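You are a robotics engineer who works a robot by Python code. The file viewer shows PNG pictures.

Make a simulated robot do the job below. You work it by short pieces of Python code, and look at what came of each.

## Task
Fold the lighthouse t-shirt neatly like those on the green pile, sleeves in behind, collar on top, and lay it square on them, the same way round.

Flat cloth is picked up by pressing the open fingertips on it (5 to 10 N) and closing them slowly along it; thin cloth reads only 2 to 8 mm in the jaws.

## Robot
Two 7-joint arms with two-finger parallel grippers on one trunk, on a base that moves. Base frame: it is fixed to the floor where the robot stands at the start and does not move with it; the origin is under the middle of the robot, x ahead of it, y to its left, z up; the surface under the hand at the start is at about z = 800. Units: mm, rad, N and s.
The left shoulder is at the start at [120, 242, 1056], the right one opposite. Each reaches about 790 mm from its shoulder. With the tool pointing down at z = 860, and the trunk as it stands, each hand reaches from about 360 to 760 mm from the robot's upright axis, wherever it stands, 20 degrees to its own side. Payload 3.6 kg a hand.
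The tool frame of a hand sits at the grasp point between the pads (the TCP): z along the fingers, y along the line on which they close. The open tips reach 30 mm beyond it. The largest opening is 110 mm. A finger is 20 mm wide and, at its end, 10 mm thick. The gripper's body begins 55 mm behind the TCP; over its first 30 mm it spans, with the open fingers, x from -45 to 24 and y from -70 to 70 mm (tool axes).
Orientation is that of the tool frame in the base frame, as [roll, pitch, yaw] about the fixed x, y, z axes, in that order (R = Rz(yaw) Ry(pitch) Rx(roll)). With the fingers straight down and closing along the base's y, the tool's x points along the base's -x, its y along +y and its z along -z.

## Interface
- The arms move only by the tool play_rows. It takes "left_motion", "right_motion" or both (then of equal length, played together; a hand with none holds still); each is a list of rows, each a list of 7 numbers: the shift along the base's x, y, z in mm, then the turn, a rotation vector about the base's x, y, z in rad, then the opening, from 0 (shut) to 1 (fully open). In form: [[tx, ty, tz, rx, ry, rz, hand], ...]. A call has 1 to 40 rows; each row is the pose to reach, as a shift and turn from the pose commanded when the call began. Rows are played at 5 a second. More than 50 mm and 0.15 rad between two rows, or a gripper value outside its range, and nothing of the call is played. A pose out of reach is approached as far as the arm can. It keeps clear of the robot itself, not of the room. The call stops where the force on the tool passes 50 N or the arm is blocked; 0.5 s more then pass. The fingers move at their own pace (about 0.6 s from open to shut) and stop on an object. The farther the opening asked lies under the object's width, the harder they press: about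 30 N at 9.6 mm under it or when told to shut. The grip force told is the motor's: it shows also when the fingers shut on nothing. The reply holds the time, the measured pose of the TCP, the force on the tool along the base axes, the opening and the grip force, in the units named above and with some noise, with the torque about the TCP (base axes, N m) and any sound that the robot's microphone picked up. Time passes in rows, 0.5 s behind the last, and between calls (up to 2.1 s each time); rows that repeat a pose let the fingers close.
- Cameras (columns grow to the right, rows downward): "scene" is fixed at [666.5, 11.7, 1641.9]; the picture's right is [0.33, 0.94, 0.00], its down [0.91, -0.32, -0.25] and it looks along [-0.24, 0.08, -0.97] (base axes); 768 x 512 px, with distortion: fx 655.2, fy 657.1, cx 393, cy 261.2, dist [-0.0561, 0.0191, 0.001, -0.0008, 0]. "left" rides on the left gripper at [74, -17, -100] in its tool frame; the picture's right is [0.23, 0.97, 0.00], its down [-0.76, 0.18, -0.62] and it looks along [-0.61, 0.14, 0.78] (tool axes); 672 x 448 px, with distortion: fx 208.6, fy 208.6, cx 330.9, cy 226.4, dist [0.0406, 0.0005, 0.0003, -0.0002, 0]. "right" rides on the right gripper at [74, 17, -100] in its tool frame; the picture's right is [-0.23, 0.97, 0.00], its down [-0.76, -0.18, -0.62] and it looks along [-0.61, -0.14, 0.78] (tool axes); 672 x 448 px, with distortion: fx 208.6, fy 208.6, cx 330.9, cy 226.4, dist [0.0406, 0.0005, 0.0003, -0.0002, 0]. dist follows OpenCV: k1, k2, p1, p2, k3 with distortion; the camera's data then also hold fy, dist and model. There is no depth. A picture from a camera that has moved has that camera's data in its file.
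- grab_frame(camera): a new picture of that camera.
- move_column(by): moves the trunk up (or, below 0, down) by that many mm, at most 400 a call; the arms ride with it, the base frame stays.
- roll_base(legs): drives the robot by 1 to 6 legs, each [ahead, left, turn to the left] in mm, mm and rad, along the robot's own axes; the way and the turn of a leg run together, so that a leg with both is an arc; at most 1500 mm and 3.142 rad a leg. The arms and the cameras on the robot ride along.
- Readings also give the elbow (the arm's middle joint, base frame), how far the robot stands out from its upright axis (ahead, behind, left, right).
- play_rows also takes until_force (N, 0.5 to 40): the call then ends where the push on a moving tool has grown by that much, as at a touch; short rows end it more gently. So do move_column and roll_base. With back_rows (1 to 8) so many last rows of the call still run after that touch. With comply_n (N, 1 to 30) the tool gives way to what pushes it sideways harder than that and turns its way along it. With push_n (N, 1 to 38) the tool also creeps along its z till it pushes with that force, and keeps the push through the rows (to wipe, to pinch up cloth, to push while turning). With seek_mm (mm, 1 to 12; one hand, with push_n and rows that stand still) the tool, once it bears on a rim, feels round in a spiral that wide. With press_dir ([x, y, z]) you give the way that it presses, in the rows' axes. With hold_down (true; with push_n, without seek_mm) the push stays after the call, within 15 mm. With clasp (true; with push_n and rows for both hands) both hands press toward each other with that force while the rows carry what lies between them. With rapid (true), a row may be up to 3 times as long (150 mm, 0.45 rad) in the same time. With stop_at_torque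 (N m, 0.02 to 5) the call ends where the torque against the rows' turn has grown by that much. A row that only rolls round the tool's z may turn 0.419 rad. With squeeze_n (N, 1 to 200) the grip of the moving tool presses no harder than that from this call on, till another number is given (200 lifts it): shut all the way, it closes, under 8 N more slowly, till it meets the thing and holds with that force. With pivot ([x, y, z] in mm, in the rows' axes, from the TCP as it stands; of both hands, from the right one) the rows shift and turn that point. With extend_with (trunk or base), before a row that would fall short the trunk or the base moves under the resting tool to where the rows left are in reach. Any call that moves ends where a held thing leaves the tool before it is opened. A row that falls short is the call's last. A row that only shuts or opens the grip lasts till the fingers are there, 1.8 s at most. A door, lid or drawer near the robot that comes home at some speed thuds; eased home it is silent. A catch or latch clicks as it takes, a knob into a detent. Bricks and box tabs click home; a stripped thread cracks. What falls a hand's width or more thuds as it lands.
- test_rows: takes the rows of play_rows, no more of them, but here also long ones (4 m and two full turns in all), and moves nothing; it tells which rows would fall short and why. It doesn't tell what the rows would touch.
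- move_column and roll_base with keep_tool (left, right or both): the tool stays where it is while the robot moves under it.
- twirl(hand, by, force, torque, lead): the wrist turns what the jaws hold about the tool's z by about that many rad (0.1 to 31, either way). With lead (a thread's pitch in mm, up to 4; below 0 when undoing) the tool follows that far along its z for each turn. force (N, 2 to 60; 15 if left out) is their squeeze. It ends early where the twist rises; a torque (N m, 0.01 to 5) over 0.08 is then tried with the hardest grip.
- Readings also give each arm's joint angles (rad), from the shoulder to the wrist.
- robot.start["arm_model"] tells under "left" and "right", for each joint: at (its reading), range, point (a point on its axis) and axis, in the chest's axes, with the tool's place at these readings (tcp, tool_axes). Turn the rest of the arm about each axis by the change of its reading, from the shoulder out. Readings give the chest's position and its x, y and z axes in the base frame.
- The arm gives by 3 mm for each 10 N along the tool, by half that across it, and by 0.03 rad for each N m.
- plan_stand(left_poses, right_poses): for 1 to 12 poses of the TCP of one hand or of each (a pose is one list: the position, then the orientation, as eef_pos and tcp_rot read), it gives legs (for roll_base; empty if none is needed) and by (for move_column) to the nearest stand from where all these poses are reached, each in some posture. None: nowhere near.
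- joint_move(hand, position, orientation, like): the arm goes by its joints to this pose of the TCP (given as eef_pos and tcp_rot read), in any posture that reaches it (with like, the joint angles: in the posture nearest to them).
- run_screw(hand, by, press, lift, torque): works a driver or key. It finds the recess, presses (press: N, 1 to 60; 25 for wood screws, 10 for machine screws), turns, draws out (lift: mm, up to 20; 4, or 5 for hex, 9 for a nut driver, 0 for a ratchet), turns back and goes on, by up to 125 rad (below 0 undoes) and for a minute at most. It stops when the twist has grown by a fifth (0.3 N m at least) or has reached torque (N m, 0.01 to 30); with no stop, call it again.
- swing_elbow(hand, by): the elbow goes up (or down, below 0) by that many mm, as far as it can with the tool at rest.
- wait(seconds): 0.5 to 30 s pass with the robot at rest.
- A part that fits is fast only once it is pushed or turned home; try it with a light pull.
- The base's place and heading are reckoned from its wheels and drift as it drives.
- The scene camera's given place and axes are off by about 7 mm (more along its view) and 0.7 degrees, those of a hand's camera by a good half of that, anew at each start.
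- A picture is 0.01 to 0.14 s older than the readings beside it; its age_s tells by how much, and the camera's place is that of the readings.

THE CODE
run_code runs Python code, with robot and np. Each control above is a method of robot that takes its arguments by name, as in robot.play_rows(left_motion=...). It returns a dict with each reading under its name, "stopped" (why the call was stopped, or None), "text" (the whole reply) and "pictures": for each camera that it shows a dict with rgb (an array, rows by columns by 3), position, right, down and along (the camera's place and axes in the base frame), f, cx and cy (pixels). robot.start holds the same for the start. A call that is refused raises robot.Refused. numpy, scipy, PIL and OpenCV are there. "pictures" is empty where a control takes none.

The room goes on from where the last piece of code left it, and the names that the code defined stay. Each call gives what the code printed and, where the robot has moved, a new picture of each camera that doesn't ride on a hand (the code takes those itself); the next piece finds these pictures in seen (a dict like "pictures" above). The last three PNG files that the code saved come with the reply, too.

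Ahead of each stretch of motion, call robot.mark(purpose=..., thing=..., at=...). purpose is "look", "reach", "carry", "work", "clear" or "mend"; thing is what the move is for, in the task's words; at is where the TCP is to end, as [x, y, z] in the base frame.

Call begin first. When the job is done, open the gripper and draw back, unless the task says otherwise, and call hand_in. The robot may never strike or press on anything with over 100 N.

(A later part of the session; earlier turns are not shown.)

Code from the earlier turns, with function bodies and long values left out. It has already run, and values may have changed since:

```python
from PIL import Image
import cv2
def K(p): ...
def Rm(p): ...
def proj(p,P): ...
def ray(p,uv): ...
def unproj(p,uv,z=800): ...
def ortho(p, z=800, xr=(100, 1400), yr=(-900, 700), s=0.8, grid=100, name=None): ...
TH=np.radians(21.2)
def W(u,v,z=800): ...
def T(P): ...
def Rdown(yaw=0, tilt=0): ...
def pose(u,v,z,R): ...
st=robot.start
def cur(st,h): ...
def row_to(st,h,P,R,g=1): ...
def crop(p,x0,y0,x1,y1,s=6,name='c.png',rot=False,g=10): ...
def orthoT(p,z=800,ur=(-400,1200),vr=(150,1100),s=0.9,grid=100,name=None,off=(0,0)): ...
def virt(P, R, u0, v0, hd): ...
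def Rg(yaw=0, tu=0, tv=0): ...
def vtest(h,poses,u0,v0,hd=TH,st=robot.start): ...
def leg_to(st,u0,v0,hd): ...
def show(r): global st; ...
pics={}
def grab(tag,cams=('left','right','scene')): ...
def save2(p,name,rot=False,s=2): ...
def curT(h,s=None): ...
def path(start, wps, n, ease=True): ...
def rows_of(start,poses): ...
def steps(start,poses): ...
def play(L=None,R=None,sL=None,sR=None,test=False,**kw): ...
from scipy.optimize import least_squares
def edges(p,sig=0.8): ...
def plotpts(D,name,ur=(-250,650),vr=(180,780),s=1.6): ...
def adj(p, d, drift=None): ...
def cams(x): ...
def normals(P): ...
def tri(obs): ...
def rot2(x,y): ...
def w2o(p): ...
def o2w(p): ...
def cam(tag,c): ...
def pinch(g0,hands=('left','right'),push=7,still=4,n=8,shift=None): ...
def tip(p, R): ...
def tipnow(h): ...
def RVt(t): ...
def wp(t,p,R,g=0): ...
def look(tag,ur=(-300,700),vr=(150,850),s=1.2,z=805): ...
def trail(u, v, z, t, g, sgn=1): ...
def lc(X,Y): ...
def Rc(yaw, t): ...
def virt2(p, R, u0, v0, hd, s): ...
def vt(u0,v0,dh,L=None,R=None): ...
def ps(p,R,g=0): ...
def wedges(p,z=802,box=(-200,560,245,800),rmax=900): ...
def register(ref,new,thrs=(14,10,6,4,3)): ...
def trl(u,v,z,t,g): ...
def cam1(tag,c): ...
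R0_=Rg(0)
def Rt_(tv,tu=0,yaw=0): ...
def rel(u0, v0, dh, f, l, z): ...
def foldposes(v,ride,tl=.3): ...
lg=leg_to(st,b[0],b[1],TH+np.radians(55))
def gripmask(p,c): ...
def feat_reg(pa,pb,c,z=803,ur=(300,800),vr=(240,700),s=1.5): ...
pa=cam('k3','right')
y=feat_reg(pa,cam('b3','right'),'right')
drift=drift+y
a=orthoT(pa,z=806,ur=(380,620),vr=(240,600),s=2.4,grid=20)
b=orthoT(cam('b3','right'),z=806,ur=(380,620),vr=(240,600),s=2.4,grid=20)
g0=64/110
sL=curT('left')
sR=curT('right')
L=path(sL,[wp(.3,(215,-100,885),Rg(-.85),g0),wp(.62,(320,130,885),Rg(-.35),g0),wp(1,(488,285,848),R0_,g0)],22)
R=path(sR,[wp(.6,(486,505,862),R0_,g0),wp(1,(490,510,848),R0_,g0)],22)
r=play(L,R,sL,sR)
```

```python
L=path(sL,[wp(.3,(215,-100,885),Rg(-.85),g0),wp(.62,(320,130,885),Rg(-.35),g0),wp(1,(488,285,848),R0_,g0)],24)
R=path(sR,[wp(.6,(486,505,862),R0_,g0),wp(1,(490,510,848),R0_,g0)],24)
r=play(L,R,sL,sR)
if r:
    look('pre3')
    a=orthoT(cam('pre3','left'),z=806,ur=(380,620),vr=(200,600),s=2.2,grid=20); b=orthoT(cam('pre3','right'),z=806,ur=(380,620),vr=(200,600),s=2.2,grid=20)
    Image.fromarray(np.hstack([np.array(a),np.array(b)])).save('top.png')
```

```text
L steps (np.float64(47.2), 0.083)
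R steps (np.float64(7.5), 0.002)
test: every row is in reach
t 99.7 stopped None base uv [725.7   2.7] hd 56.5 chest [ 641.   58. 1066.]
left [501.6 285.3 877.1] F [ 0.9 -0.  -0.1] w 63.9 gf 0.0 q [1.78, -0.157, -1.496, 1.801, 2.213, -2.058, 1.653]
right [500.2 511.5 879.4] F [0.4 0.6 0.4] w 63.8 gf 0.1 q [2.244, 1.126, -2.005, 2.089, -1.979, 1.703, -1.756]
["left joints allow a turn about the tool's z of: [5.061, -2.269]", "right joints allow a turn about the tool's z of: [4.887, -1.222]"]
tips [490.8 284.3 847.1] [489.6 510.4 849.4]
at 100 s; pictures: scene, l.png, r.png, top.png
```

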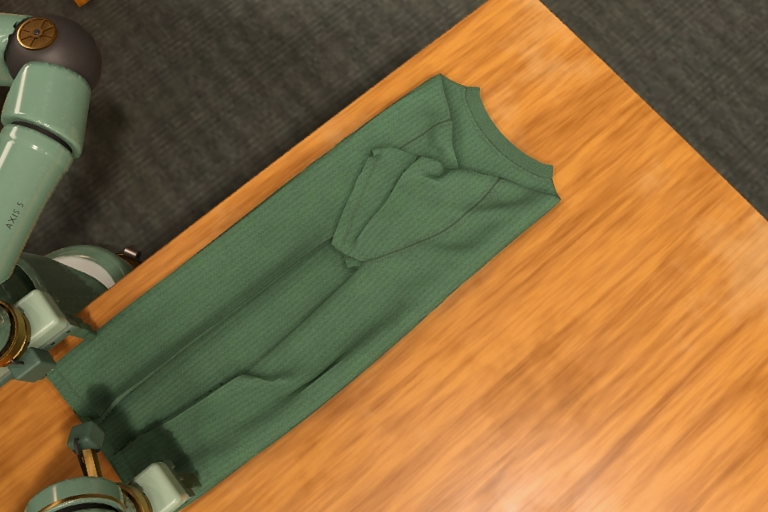

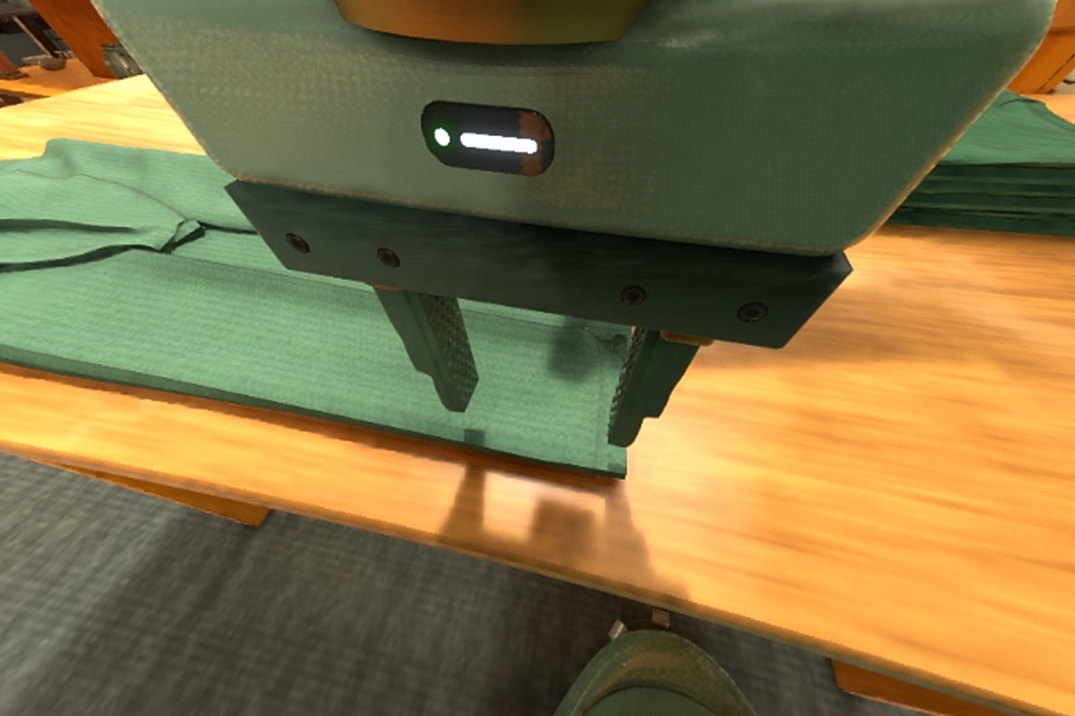

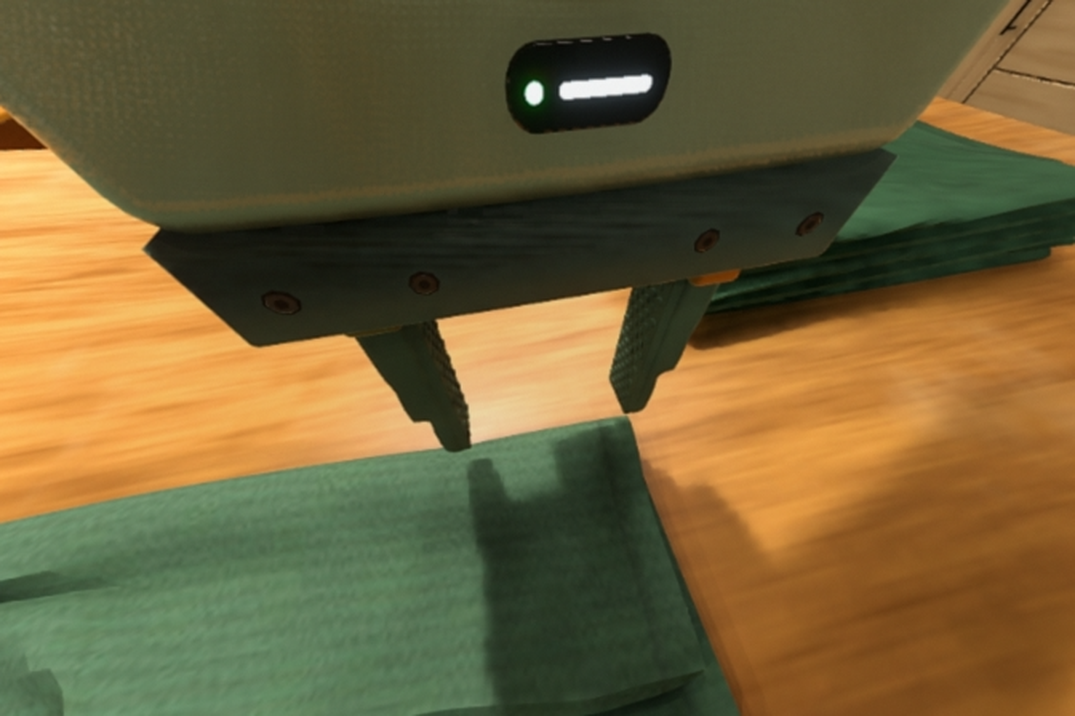

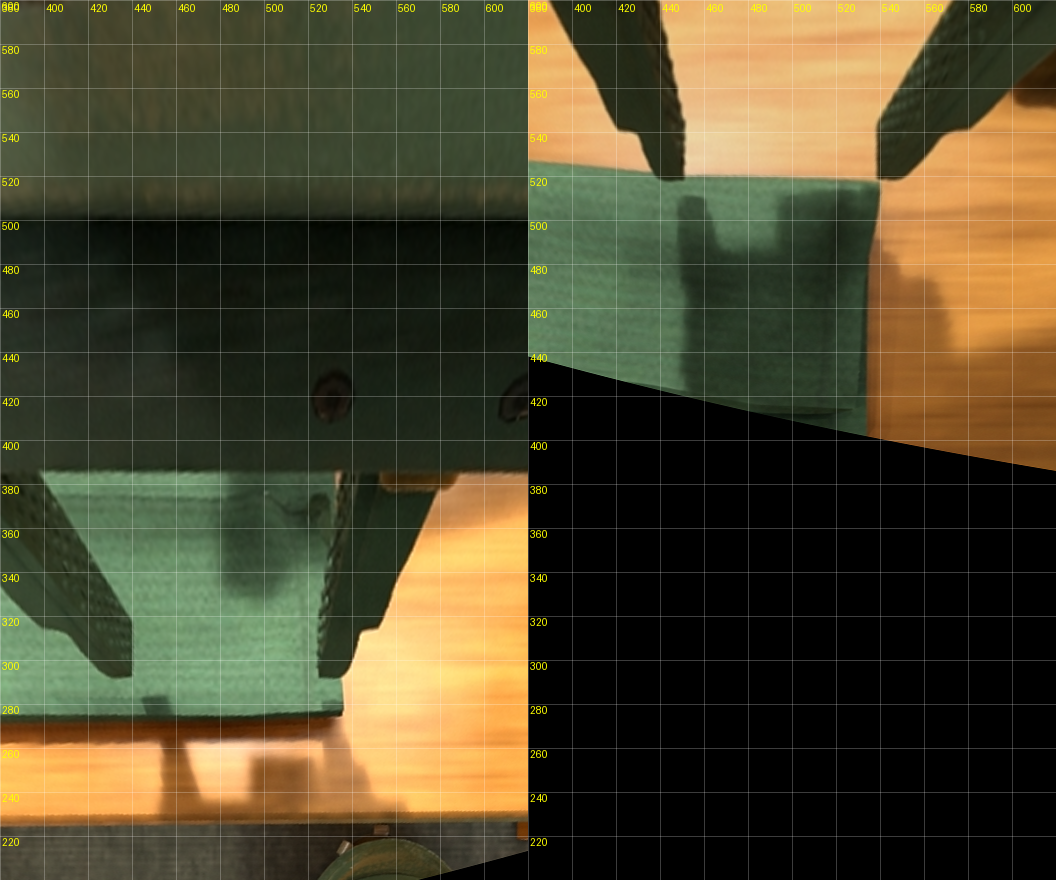

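```python
sL=curT('left'); sR=curT('right'); sL=(sL[0],sL[1],g0); sR=(sR[0],sR[1],g0)
L=path(sL,[wp(.6,(490,287,822),R0_,g0),wp(1,(490,287,808),R0_,g0)],4)
R=path(sR,[wp(.6,(490,505,822),R0_,g0),wp(1,(490,505,808),R0_,g0)],4)
r=play(L,R,sL,sR)
if r:
    print(tipnow('left'),tipnow('right'))
    robot.mark(purpose='work',thing='lighthouse t-shirt, pinch both hem corners',at=W(*tip((490,505,806),R0_)).tolist())
    r=pinch(g0,still=2,push=8,n=9)
    look('g3')
```

```text
L steps (np.float64(12.5), 0.001)
R steps (np.float64(13.7), 0.003)
test: every row is in reach
t 101.0 stopped None base uv [725.7   2.7] hd 56.5 chest [ 640.   58. 1065.]
left [499.8 288.8 839. ] F [ 0.6 -0.9  0. ] w 63.9 gf 0.1 q [1.665, -0.157, -1.536, 1.78, 2.098, -2.056, 1.632]
right [502.  506.6 837.1] F [-0.8 -0.9  0.9] w 63.8 gf 0.1 q [2.142, 1.11, -2.032, 2.098, -2.033, 1.6, -1.676]
["left joints allow a turn about the tool's z of: [5.061, -2.094]", "right joints allow a turn about the tool's z of: [5.236, -1.396]"]
[489.00272896 287.74343678 809.00017305] [491.52323754 505.63609707 807.10071194]
t 105.9 stopped None base uv [725.7   2.7] hd 56.5 chest [ 642.   58. 1066.]
left [499.8 289.1 833.9] F [ 0.6 -1.3  7.2] w 7.2 gf 21.7 q [1.656, -0.155, -1.543, 1.782, 2.073, -2.044, 1.621]
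right [501.  506.9 835.1] F [-0.8  1.2  8.7] w 7.4 gf 23.4 q [2.133, 1.11, -2.028, 2.103, -2.047, 1.595, -1.653]
["left joints allow a turn about the tool's z of: [5.061, -2.094]", "right joints allow a turn about the tool's z of: [5.236, -1.396]"]
tips [488.9 288.4 803.9] [490.4 506.2 805.1]
at 106 s; pictures: scene, l.png, r.png, top.png
```

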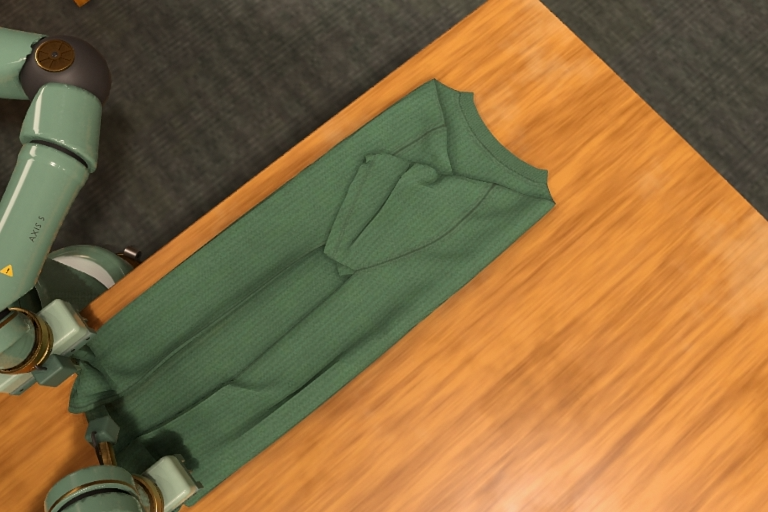

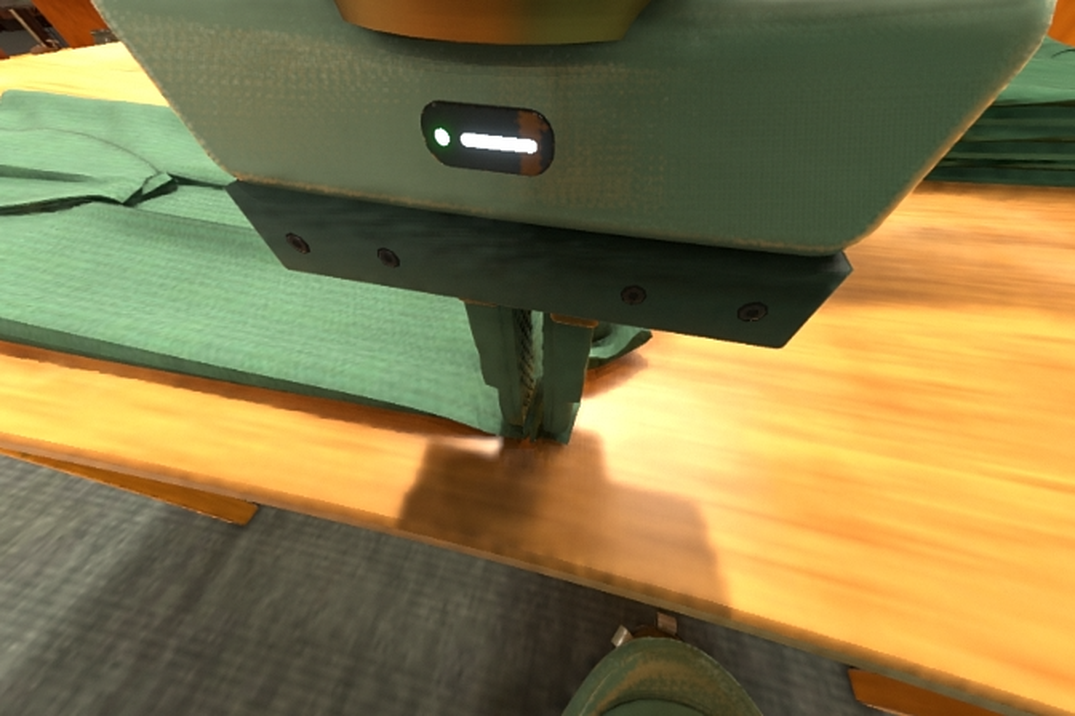

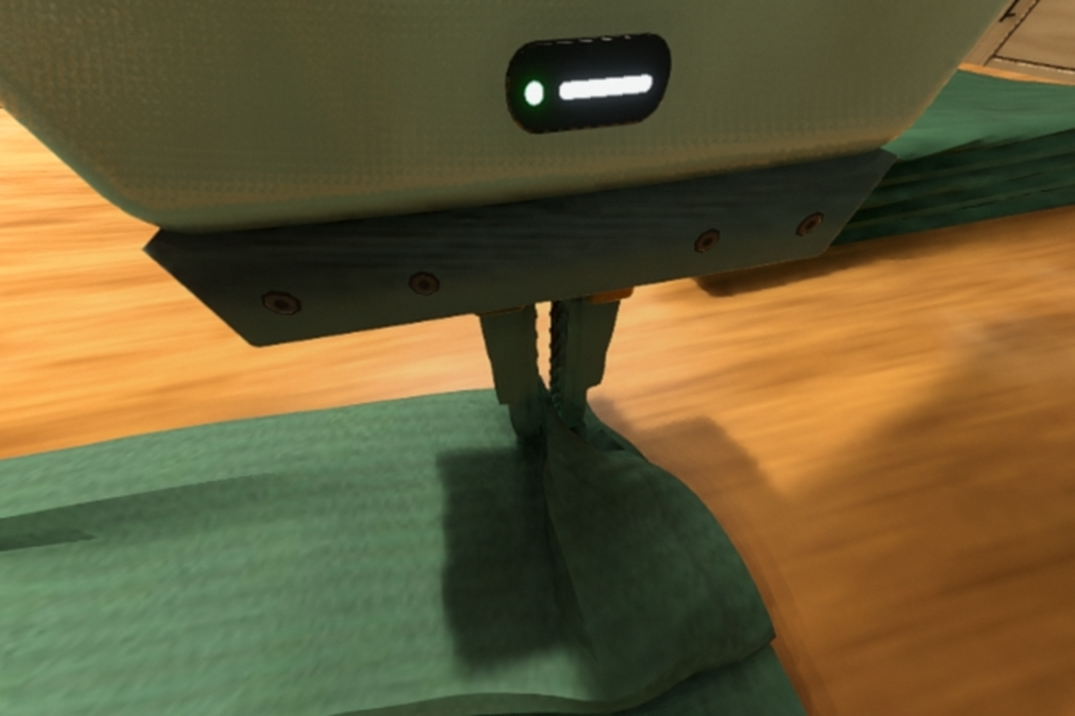

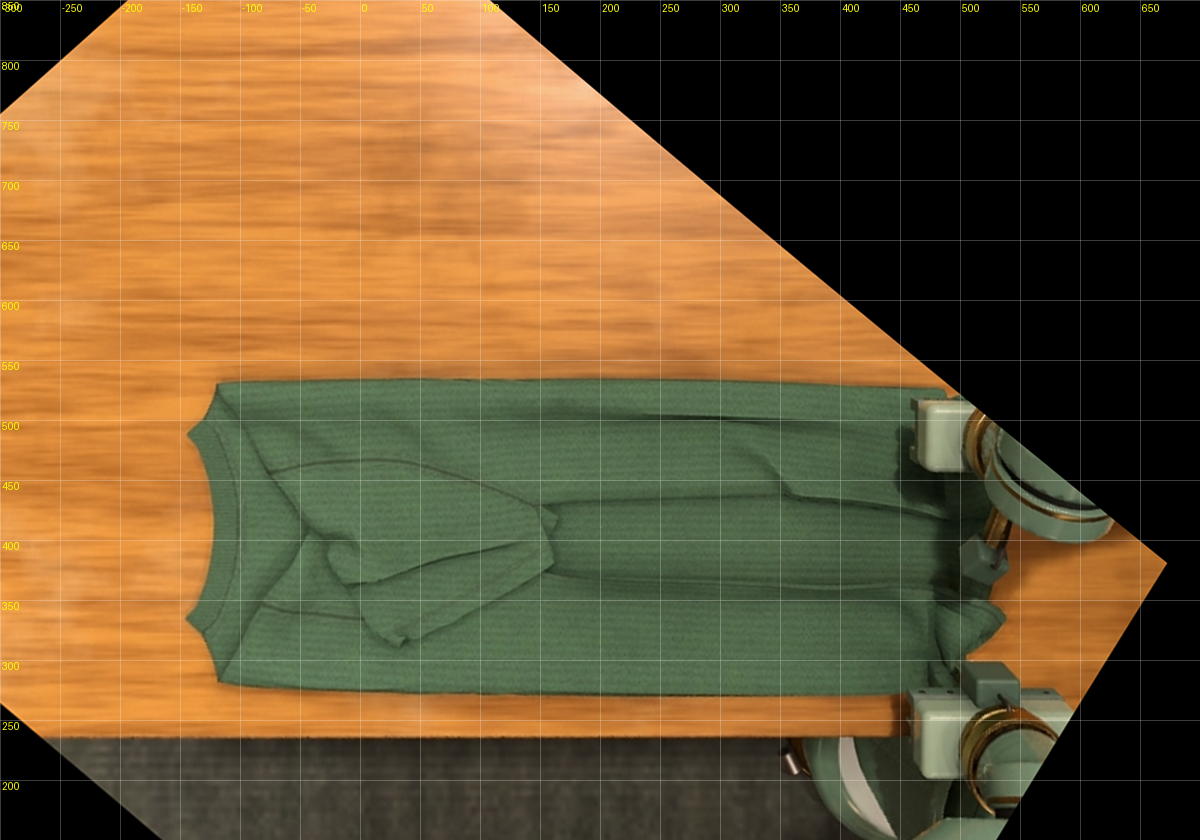

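```python
sL=curT('left'); sR=curT('right'); sL=(sL[0]-[0,0,2],sL[1],0); sR=(sR[0]-[0,0,2],sR[1],0)
L=path(sL,[wp(.12,(489,288,822),R0_),wp(.55,(492,289,960),R0_),wp(1,(488,291,1088),R0_)],17)
R=path(sR,[wp(.12,(490,506,823),R0_),wp(.55,(492,508,960),R0_),wp(1,(488,510,1088),R0_)],17)
for tl in (.2,.35,.5):
    L2=path(L[-1],[wp(.3,(400,291,1062),R0_),wp(.65,(275,292,955),Rt_(tl/2)),wp(1,(150,293,830),Rt_(tl))],12); R2=path(R[-1],[wp(.3,(400,510,1062),R0_),wp(.65,(275,511,955),Rt_(tl/2)),wp(1,(150,512,830),Rt_(tl))],12)
    t=play(L+L2,R+R2,sL,sR,test=True)
robot.mark(purpose='work',thing='lighthouse t-shirt, fold the hem up to the collar',at=W(*L2[-1][0]).tolist())
r=play(L,R,sL,sR)
if r: look('h1')
```

```text
L steps (np.float64(53.7), 0.03)
R steps (np.float64(53.7), 0.03)
test: left hand would fall short: row 16, 17, 18, 19, 20 (row 16: joint 5 at its end (1 is at the shoulder); short by 12.0 mm and 0.017 rad; another posture of the arm reaches the last pose; with extend_with the robot looks for a place from which the rows are in reach)
L steps (np.float64(53.3), 0.053)
R steps (np.float64(53.3), 0.053)
test: left hand would fall short: row 16, 17, 18, 19, 20 (row 16: joint 5 at its end (1 is at the shoulder); short by 12.0 mm and 0.017 rad; another posture of the arm reaches the last pose; with extend_with the robot looks for a place from which the rows are in reach)
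L steps (np.float64(52.9), 0.075)
R steps (np.float64(52.9), 0.075)
test: left hand would fall short: row 16, 17, 18, 19, 20 (row 16: joint 5 at its end (1 is at the shoulder); short by 12.0 mm and 0.017 rad; another posture of the arm reaches the last pose; with extend_with the robot looks for a place from which the rows are in reach)
L steps (np.float64(26.4), 0.003)
R steps (np.float64(26.2), 0.004)
test: left hand would fall short: row 16, 17 (row 16: joint 5 at its end (1 is at the shoulder); short by 12.0 mm and 0.017 rad; another posture of the arm reaches the last pose; with extend_with the robot looks for a place from which the rows are in reach)
NOT PLAYED
at 106 s; pictures: scene
```

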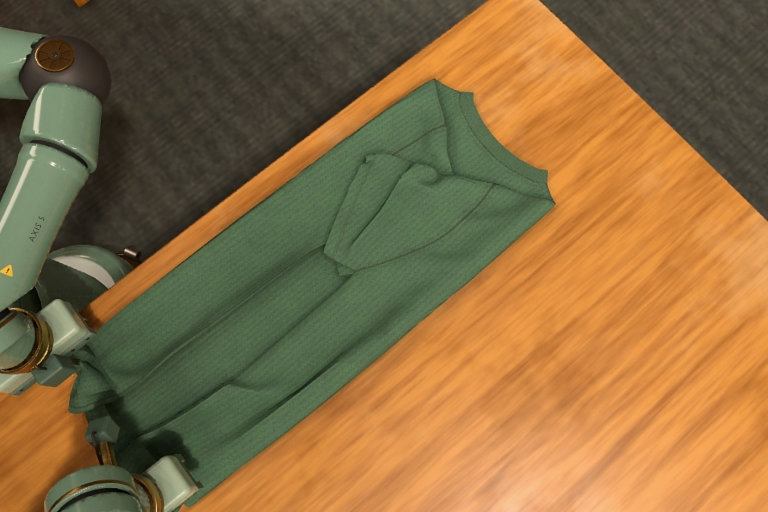

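```python
for tt in (.1,.2,.3,.4):
    L=path(sL,[wp(.12,(489,288,822),R0_),wp(.55,(492,289,960),Rt_(tt/2)),wp(1,(488,291,1088),Rt_(tt))],17)
    R=path(sR,[wp(.12,(490,506,823),R0_),wp(.55,(492,508,960),Rt_(tt/2)),wp(1,(488,510,1088),Rt_(tt))],17)
    tl=.15
    L2=path(L[-1],[wp(.3,(400,291,1062),Rt_(tt)),wp(.65,(275,292,955),Rt_(tl/2)),wp(1,(150,293,830),Rt_(tl))],14); R2=path(R[-1],[wp(.3,(400,510,1062),Rt_(tt)),wp(.65,(275,511,955),Rt_(tl/2)),wp(1,(150,512,830),Rt_(tl))],14)
    t=play(L+L2,R+R2,sL,sR,test=True)
    if 'every' in t: break
print(tt)
if 'every' in t:
    r=play(L,R,sL,sR)
    if r: look('h1')
```

```text
L steps (np.float64(46.9), 0.018)
R steps (np.float64(46.9), 0.018)
test: left hand would fall short: row 16, 17, 18, 19, 20 (row 16: joint 5 at its end (1 is at the shoulder); short by 13.0 mm and 0.017 rad; another posture of the arm reaches the last pose; with extend_with the robot looks for a place from which the rows are in reach)
right hand would fall short: row 31 (row 31: the arm is stretched; short by 20.0 mm and 0.0 rad; the last pose is in reach with the trunk moved by -50.0 mm; with extend_with the robot looks for a place from which the rows are in reach)
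L steps (np.float64(47.5), 0.032)
R steps (np.float64(47.5), 0.032)
test: left hand would fall short: row 16, 17, 18, 19, 20 (row 16: joint 5 at its end (1 is at the shoulder); short by 12.0 mm and 0.017 rad; another posture of the arm reaches the last pose; with extend_with the robot looks for a place from which the rows are in reach)
right hand would fall short: row 31 (row 31: the arm is stretched; short by 20.0 mm and 0.0 rad; the last pose is in reach with the trunk moved by -50.0 mm; with extend_with the robot looks for a place from which the rows are in reach)
L steps (np.float64(47.9), 0.058)
R steps (np.float64(47.9), 0.058)
test: left hand would fall short: row 15, 16, 17, 18, 19 (row 15: joint 5 at its end (1 is at the shoulder); short by 3.0 mm and 0.0 rad; another posture of the arm reaches the last pose; with extend_with the robot looks for a place from which the rows are in reach)
right hand would fall short: row 31 (row 31: the arm is stretched; short by 20.0 mm and 0.0 rad; the last pose is in reach with the trunk moved by -50.0 mm; with extend_with the robot looks for a place from which the rows are in reach)
L steps (np.float64(48.3), 0.084)
R steps (np.float64(48.3), 0.084)
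test: left hand would fall short: row 15, 16, 17, 18, 19 (row 15: joint 5 at its end (1 is at the shoulder); short by 3.0 mm and 0.017 rad; another posture of the arm reaches the last pose; with extend_with the robot looks for a place from which the rows are in reach)
right hand would fall short: row 31 (row 31: the arm is stretched; short by 20.0 mm and 0.0 rad; the last pose is in reach with the trunk moved by -50.0 mm; with extend_with the robot looks for a place from which the rows are in reach)
0.4
at 106 s; pictures: scene
```

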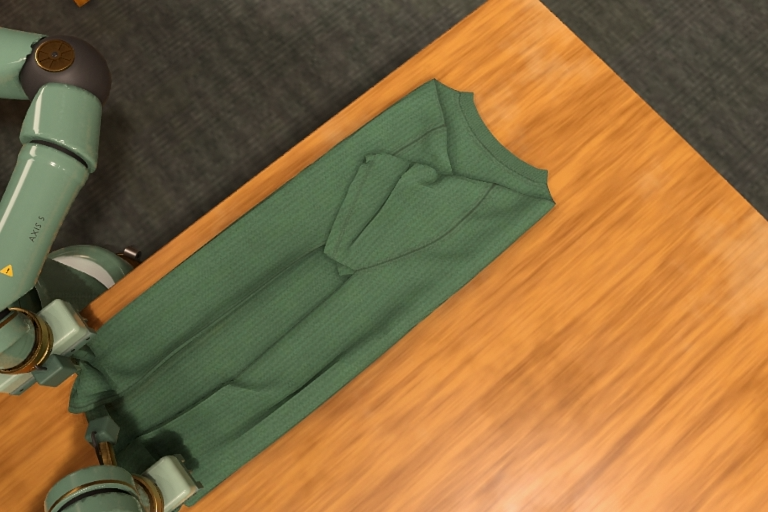

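```python
for ua,za in [(510,1062),(510,1052),(495,1055)]:
    L=path(sL,[wp(.12,(489,288,822),R0_),wp(.55,(ua-6,289,945),R0_),wp(1,(ua,291,za),R0_)],16)
    R=path(sR,[wp(.12,(490,506,823),R0_),wp(.55,(ua-6,508,945),R0_),wp(1,(ua,510,za),R0_)],16)
    tl=.35
    L2=path(L[-1],[wp(.35,(385,291,1048),R0_),wp(.68,(255,292,950),Rt_(tl/2)),wp(1,(130,293,830),Rt_(tl))],15); R2=path(R[-1],[wp(.35,(385,510,1048),R0_),wp(.68,(255,511,950),Rt_(tl/2)),wp(1,(130,512,830),Rt_(tl))],15)
    t=play(L+L2,R+R2,sL,sR,test=True)
    if 'every' in t: break
print(ua,za)
if 'every' in t:
    r=play(L,R,sL,sR)
    if r: look('h1')
```

```text
L steps (np.float64(44.8), 0.045)
R steps (np.float64(44.8), 0.045)
test: every row is in reach
510 1062
L steps (np.float64(24.7), 0.003)
R steps (np.float64(24.5), 0.004)
test: every row is in reach
t 109.6 stopped None base uv [725.7   2.7] hd 56.5 chest [ 641.   59. 1064.]
left [ 519.9  294.  1090.2] F [-0.1 -0.7 -0.8] w 7.1 gf 21.4 q [2.342, -0.227, -1.255, 1.482, 2.848, -2.244, 1.655]
right [ 519.5  510.4 1091.2] F [-0.2 -0.3 -0.7] w 7.3 gf 23.5 q [2.745, 1.033, -1.953, 1.866, -1.873, 2.309, -2.187]
["left joints allow a turn about the tool's z of: [4.712, -1.571]", "right joints allow a turn about the tool's z of: [5.411, -0.873]"]
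tips [ 509.2  292.8 1060.2] [ 509.   509.  1061.2]
at 110 s; pictures: scene, l.png, r.png, top.png
```

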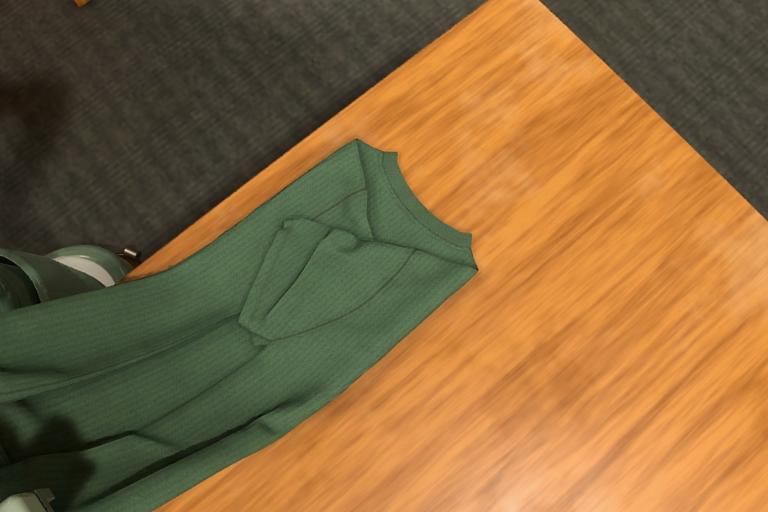

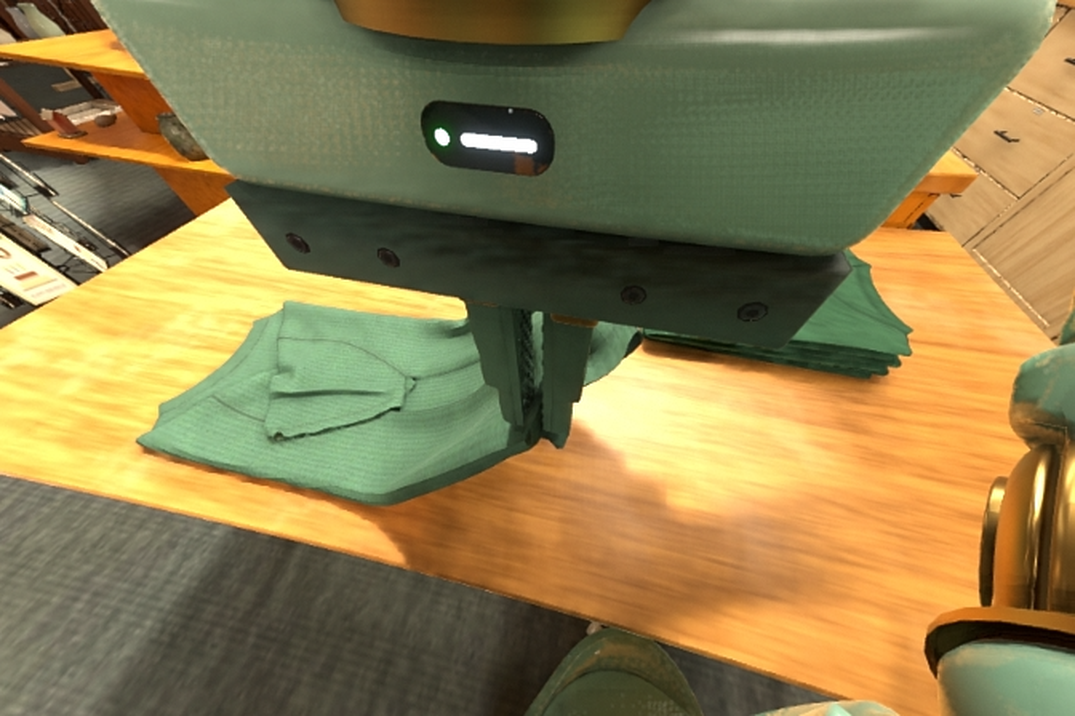

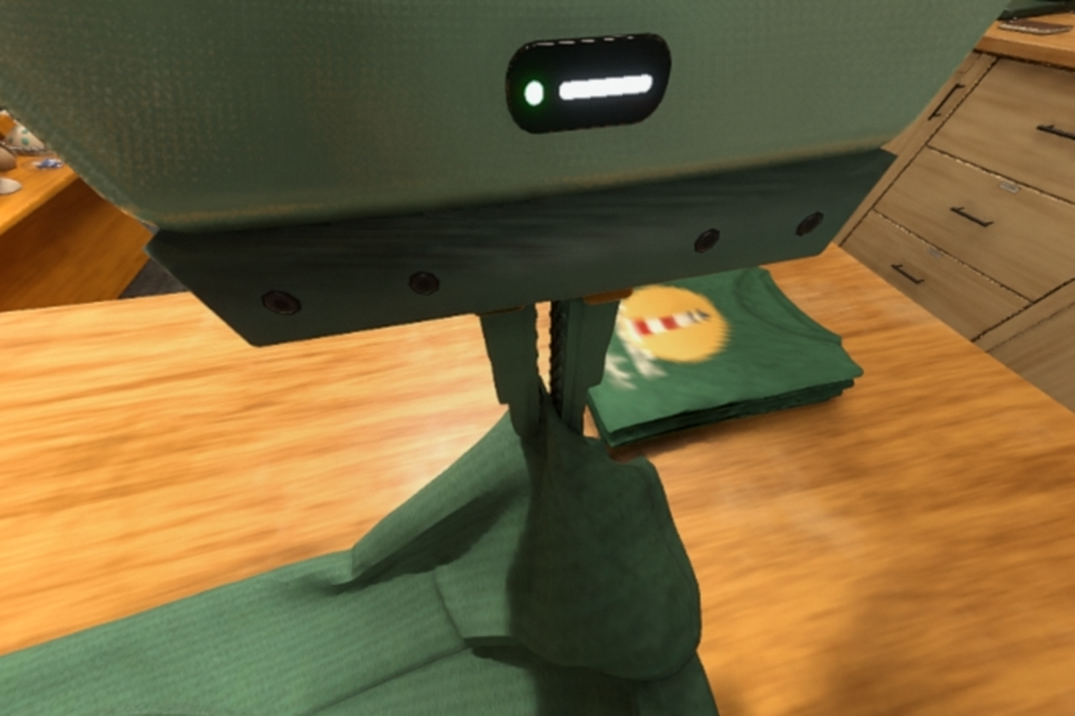

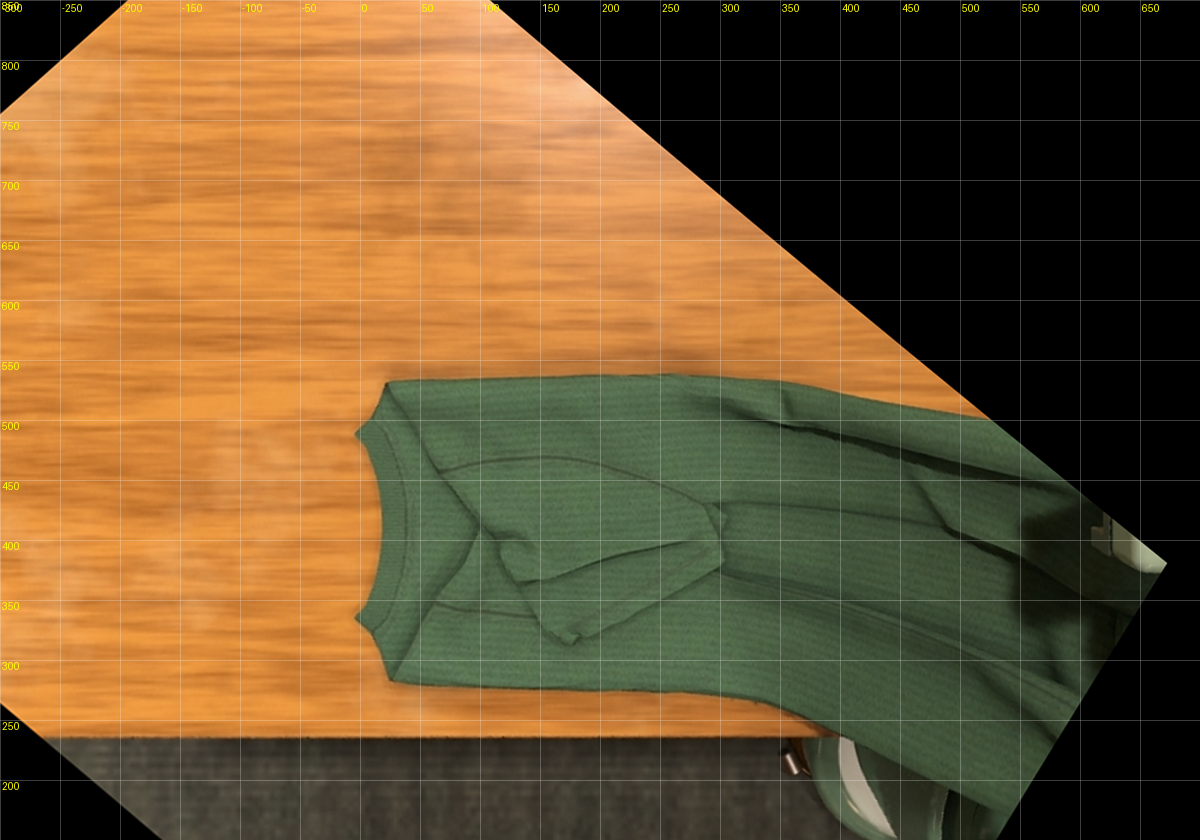

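```python
chr_,chl=cam('h1','right'),cam('h1','left')
a=orthoT(chr_,z=846,ur=(560,1000),vr=(540,920),s=1.7,grid=20); b=orthoT(chl,z=846,ur=(560,1000),vr=(540,920),s=1.7,grid=20)
Image.fromarray(np.hstack([np.array(a),np.array(b)])).save('c1.png')
crop(pics['h1','right'],120,150,320,300,6,'c2.png',g=10)
drift_h1=drift.copy()
```

```text
at 110 s; pictures: c1.png, c2.png
```

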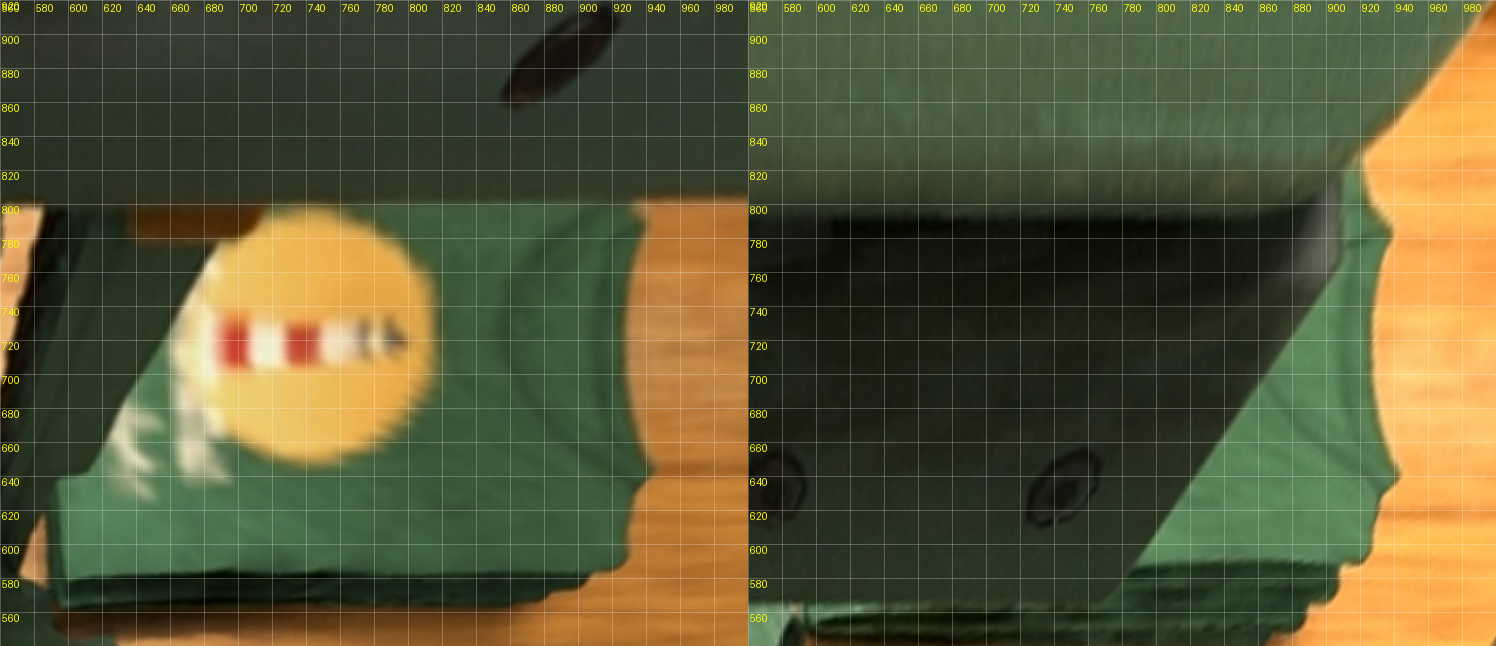

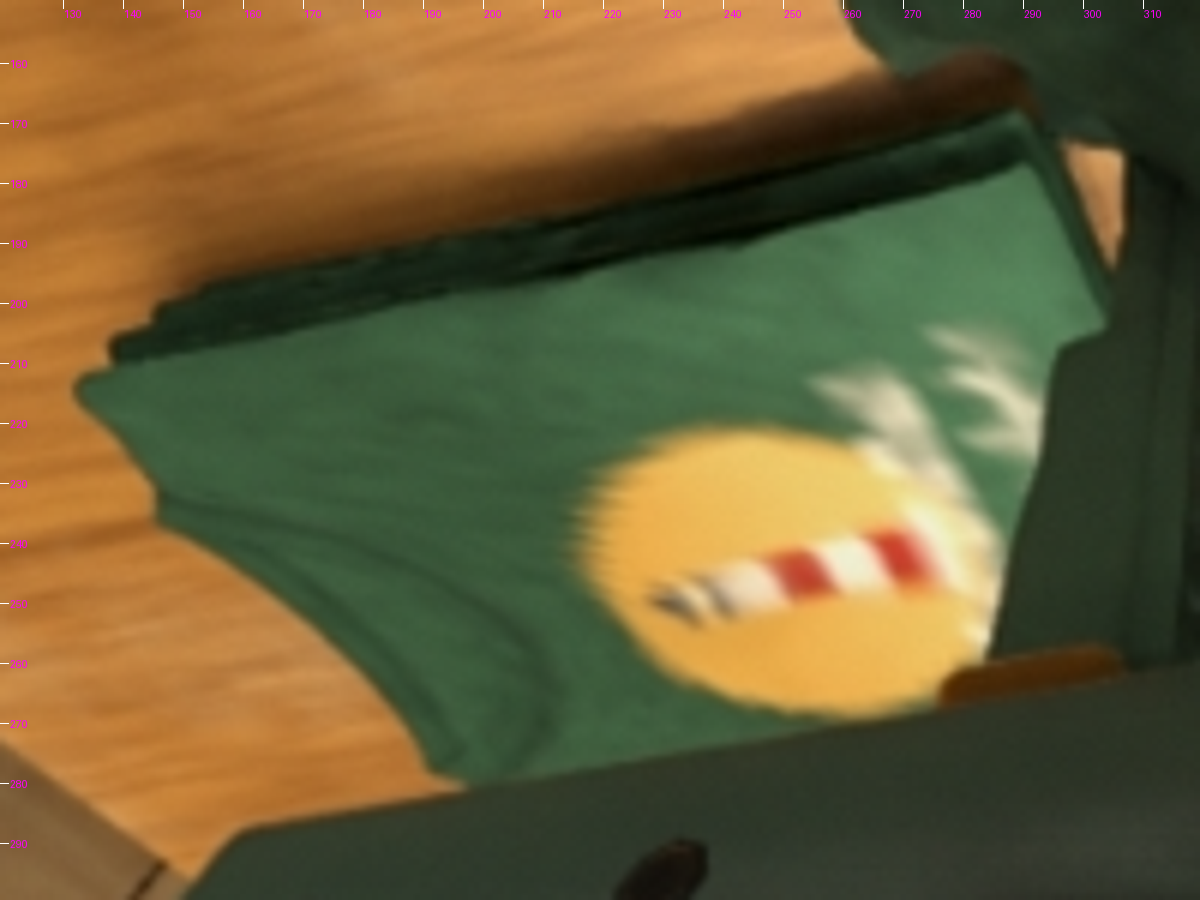

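```python
x_,y_,h_=st['robot x, y, heading']; b=T([x_,y_,0])
lg=leg_to(st,b[0]-135,b[1],h_); print(lg)
r=robot.roll_base(legs=[lg]); show(r)
print(tipnow('left'),tipnow('right'))
sL=curT('left'); sR=curT('right'); sL=(sL[0],sL[1],0); sR=(sR[0],sR[1],0)
for tl in (-.45,-.3,-.15):
    L=path(sL,[wp(.15,(335,293,1045),R0_),wp(.55,(228,294,950),Rt_(tl*.6)),wp(1,(118,295,845),Rt_(tl))],17)
    R=path(sR,[wp(.15,(335,511,1045),R0_),wp(.55,(228,513,950),Rt_(tl*.6)),wp(1,(118,515,845),Rt_(tl))],17)
    t=play(L,R,sL,sR,test=True)
    if 'every' in t: break
print(tl)
if 'every' in t:
    r=play(L,R,sL,sR)
    if r: look('h2')
```

```text
[112.56558202306041, 74.52509472526441, 0.0]
t 112.4 stopped None base uv [585.    7.6] hd 56.7 chest [ 504.   62. 1063.]
left [ 384.7  295.5 1090.7] F [-0.9 -0.3 -1.3] w 7.1 gf 21.2 q [2.342, -0.227, -1.255, 1.484, 2.848, -2.244, 1.656]
right [ 383.8  513.  1090.2] F [-0.2  0.2  0.1] w 7.3 gf 22.5 q [2.745, 1.033, -1.953, 1.866, -1.873, 2.309, -2.187]
[ 373.96049442  294.38493398 1060.70083582] [ 373.37167373  511.90109112 1060.20161192]
L steps (np.float64(29.7), 0.051)
R steps (np.float64(29.8), 0.051)
test: right hand would fall short: row 15, 16, 17 (row 15: the arm is stretched; short by 14.0 mm and 0.017 rad; the last pose is in reach with the trunk moved by -100.0 mm; with extend_with the robot looks for a place from which the rows are in reach)
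L steps (np.float64(29.2), 0.034)
R steps (np.float64(29.3), 0.034)
test: right hand would fall short: row 17 (row 17: the arm is stretched; short by 5.0 mm and 0.0 rad; the last pose is in reach with the trunk moved by -150.0 mm; with extend_with the robot looks for a place from which the rows are in reach)
L steps (np.float64(28.7), 0.017)
R steps (np.float64(28.8), 0.017)
test: every row is in reach
-0.15
L steps (np.float64(28.7), 0.017)
R steps (np.float64(28.8), 0.017)
test: every row is in reach
t 116.6 stopped None base uv [585.2   7.5] hd 56.7 chest [ 504.   62. 1063.]
left [123.1 295.6 873.3] F [ 0.6 -0.   0.4] w 7.1 gf 21.6 q [1.581, 0.168, -1.152, 1.393, 2.244, -2.342, 1.042]
right [126.1 514.7 876.9] F [ 0.5 -0.5 -0.1] w 7.3 gf 22.9 q [2.012, 0.208, -1.96, 0.803, -1.834, 1.916, -2.232]
["left joints allow a turn about the tool's z of: [4.363, -2.793]", "right joints allow a turn about the tool's z of: [5.411, -0.698]"]
tips [116.7 295.  843.6] [119.8 514.1 847.2]
at 117 s; pictures: scene, l.png, r.png, top.png
```

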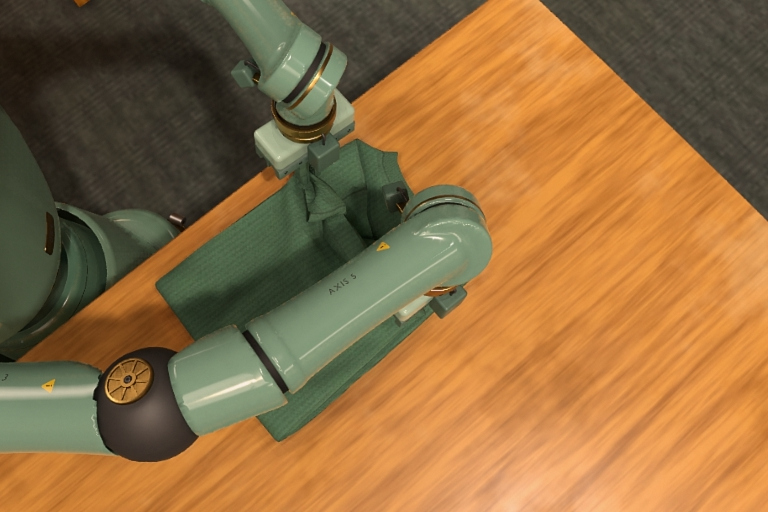

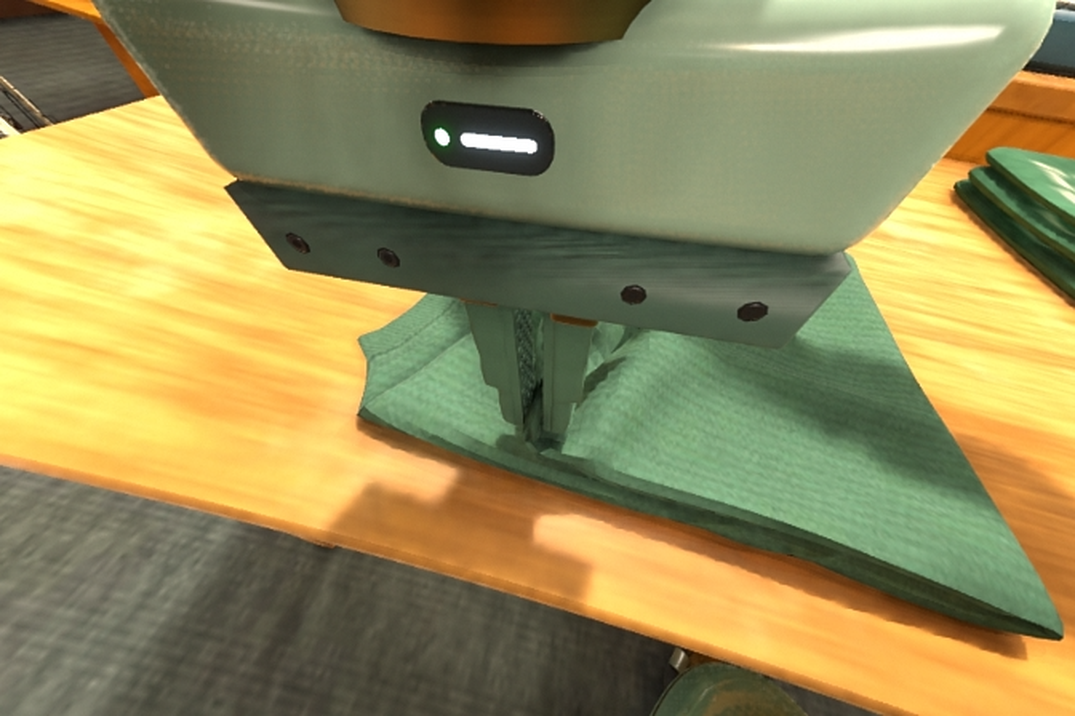

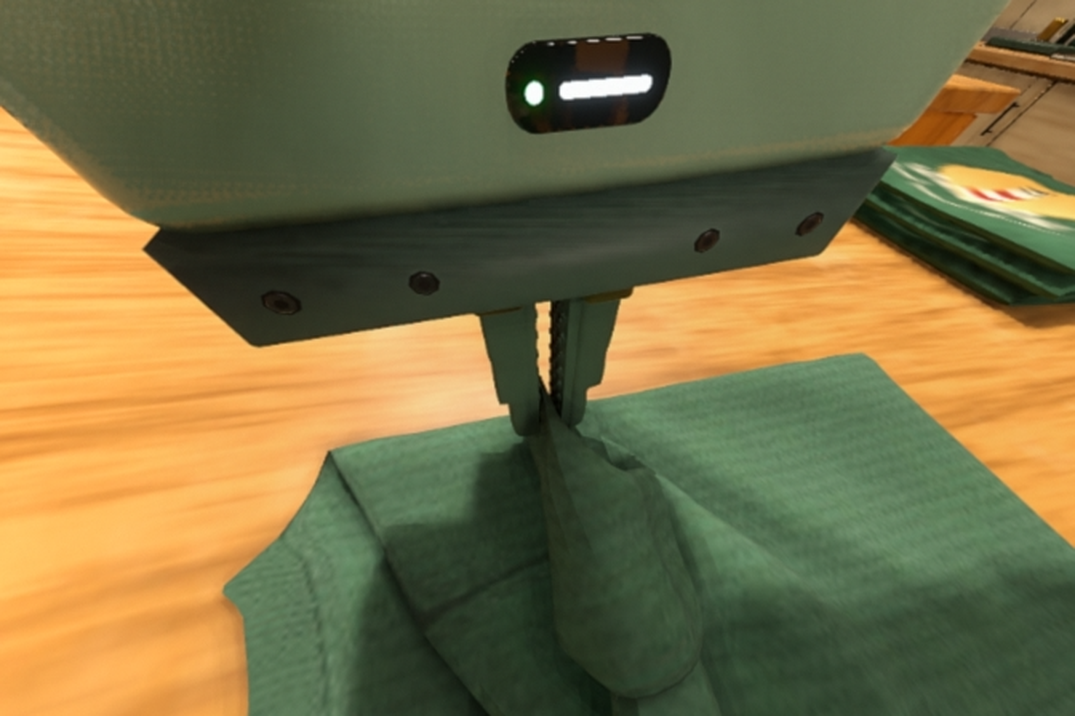

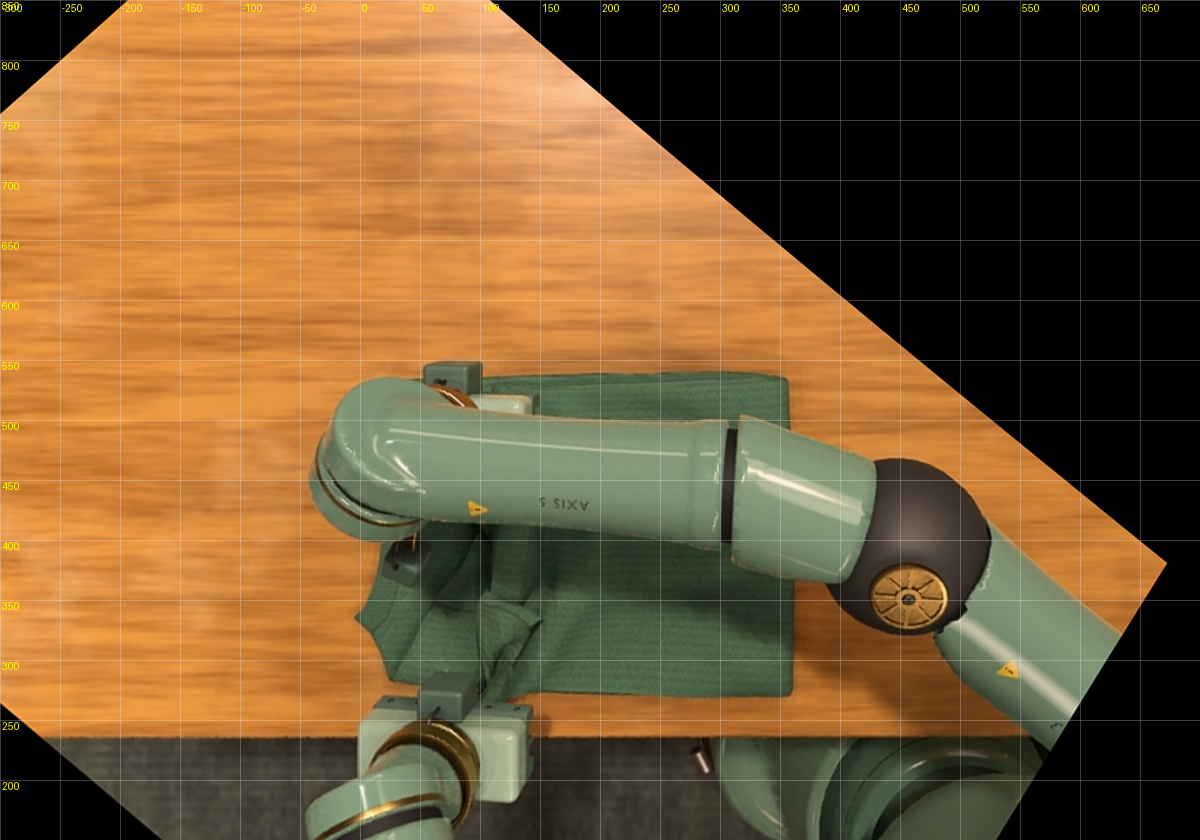

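```python
sL=curT('left'); sR=curT('right'); sL=(sL[0],sL[1],0); sR=(sR[0],sR[1],0)
L=path(sL,[wp(.35,(104,294,830),Rt_(-.1),0),wp(.6,(102,294,836),Rt_(-.03),.35),wp(1,(108,297,848),R0_,1)],9,ease=False)
R=path(sR,[wp(.35,(105,515,831),Rt_(-.1),0),wp(.6,(103,515,837),Rt_(-.03),.35),wp(1,(108,511,848),R0_,1)],9,ease=False)
r=play(L,R,sL,sR)
if r: look('h3')
```

```text
L steps (np.float64(8.9), 0.031)
R steps (np.float64(10.5), 0.031)
test: every row is in reach
t 118.9 stopped None base uv [585.2   7.5] hd 56.7 chest [ 504.   62. 1063.]
left [118.7 295.8 879.7] F [-0.4  0.1 -0.1] w 109.9 gf 0.0 q [1.627, 0.164, -1.213, 1.452, 2.18, -2.354, 1.096]
right [117.5 512.5 876.7] F [-0.3 -1.  -0.1] w 109.7 gf 0.1 q [2.007, 0.311, -1.871, 0.977, -1.841, 1.738, -2.061]
["left joints allow a turn about the tool's z of: [4.363, -2.793]", "right joints allow a turn about the tool's z of: [5.236, -0.873]"]
tips [108.  295.1 849.7] [106.8 511.9 846.7]
at 119 s; pictures: scene, l.png, r.png, top.png
```

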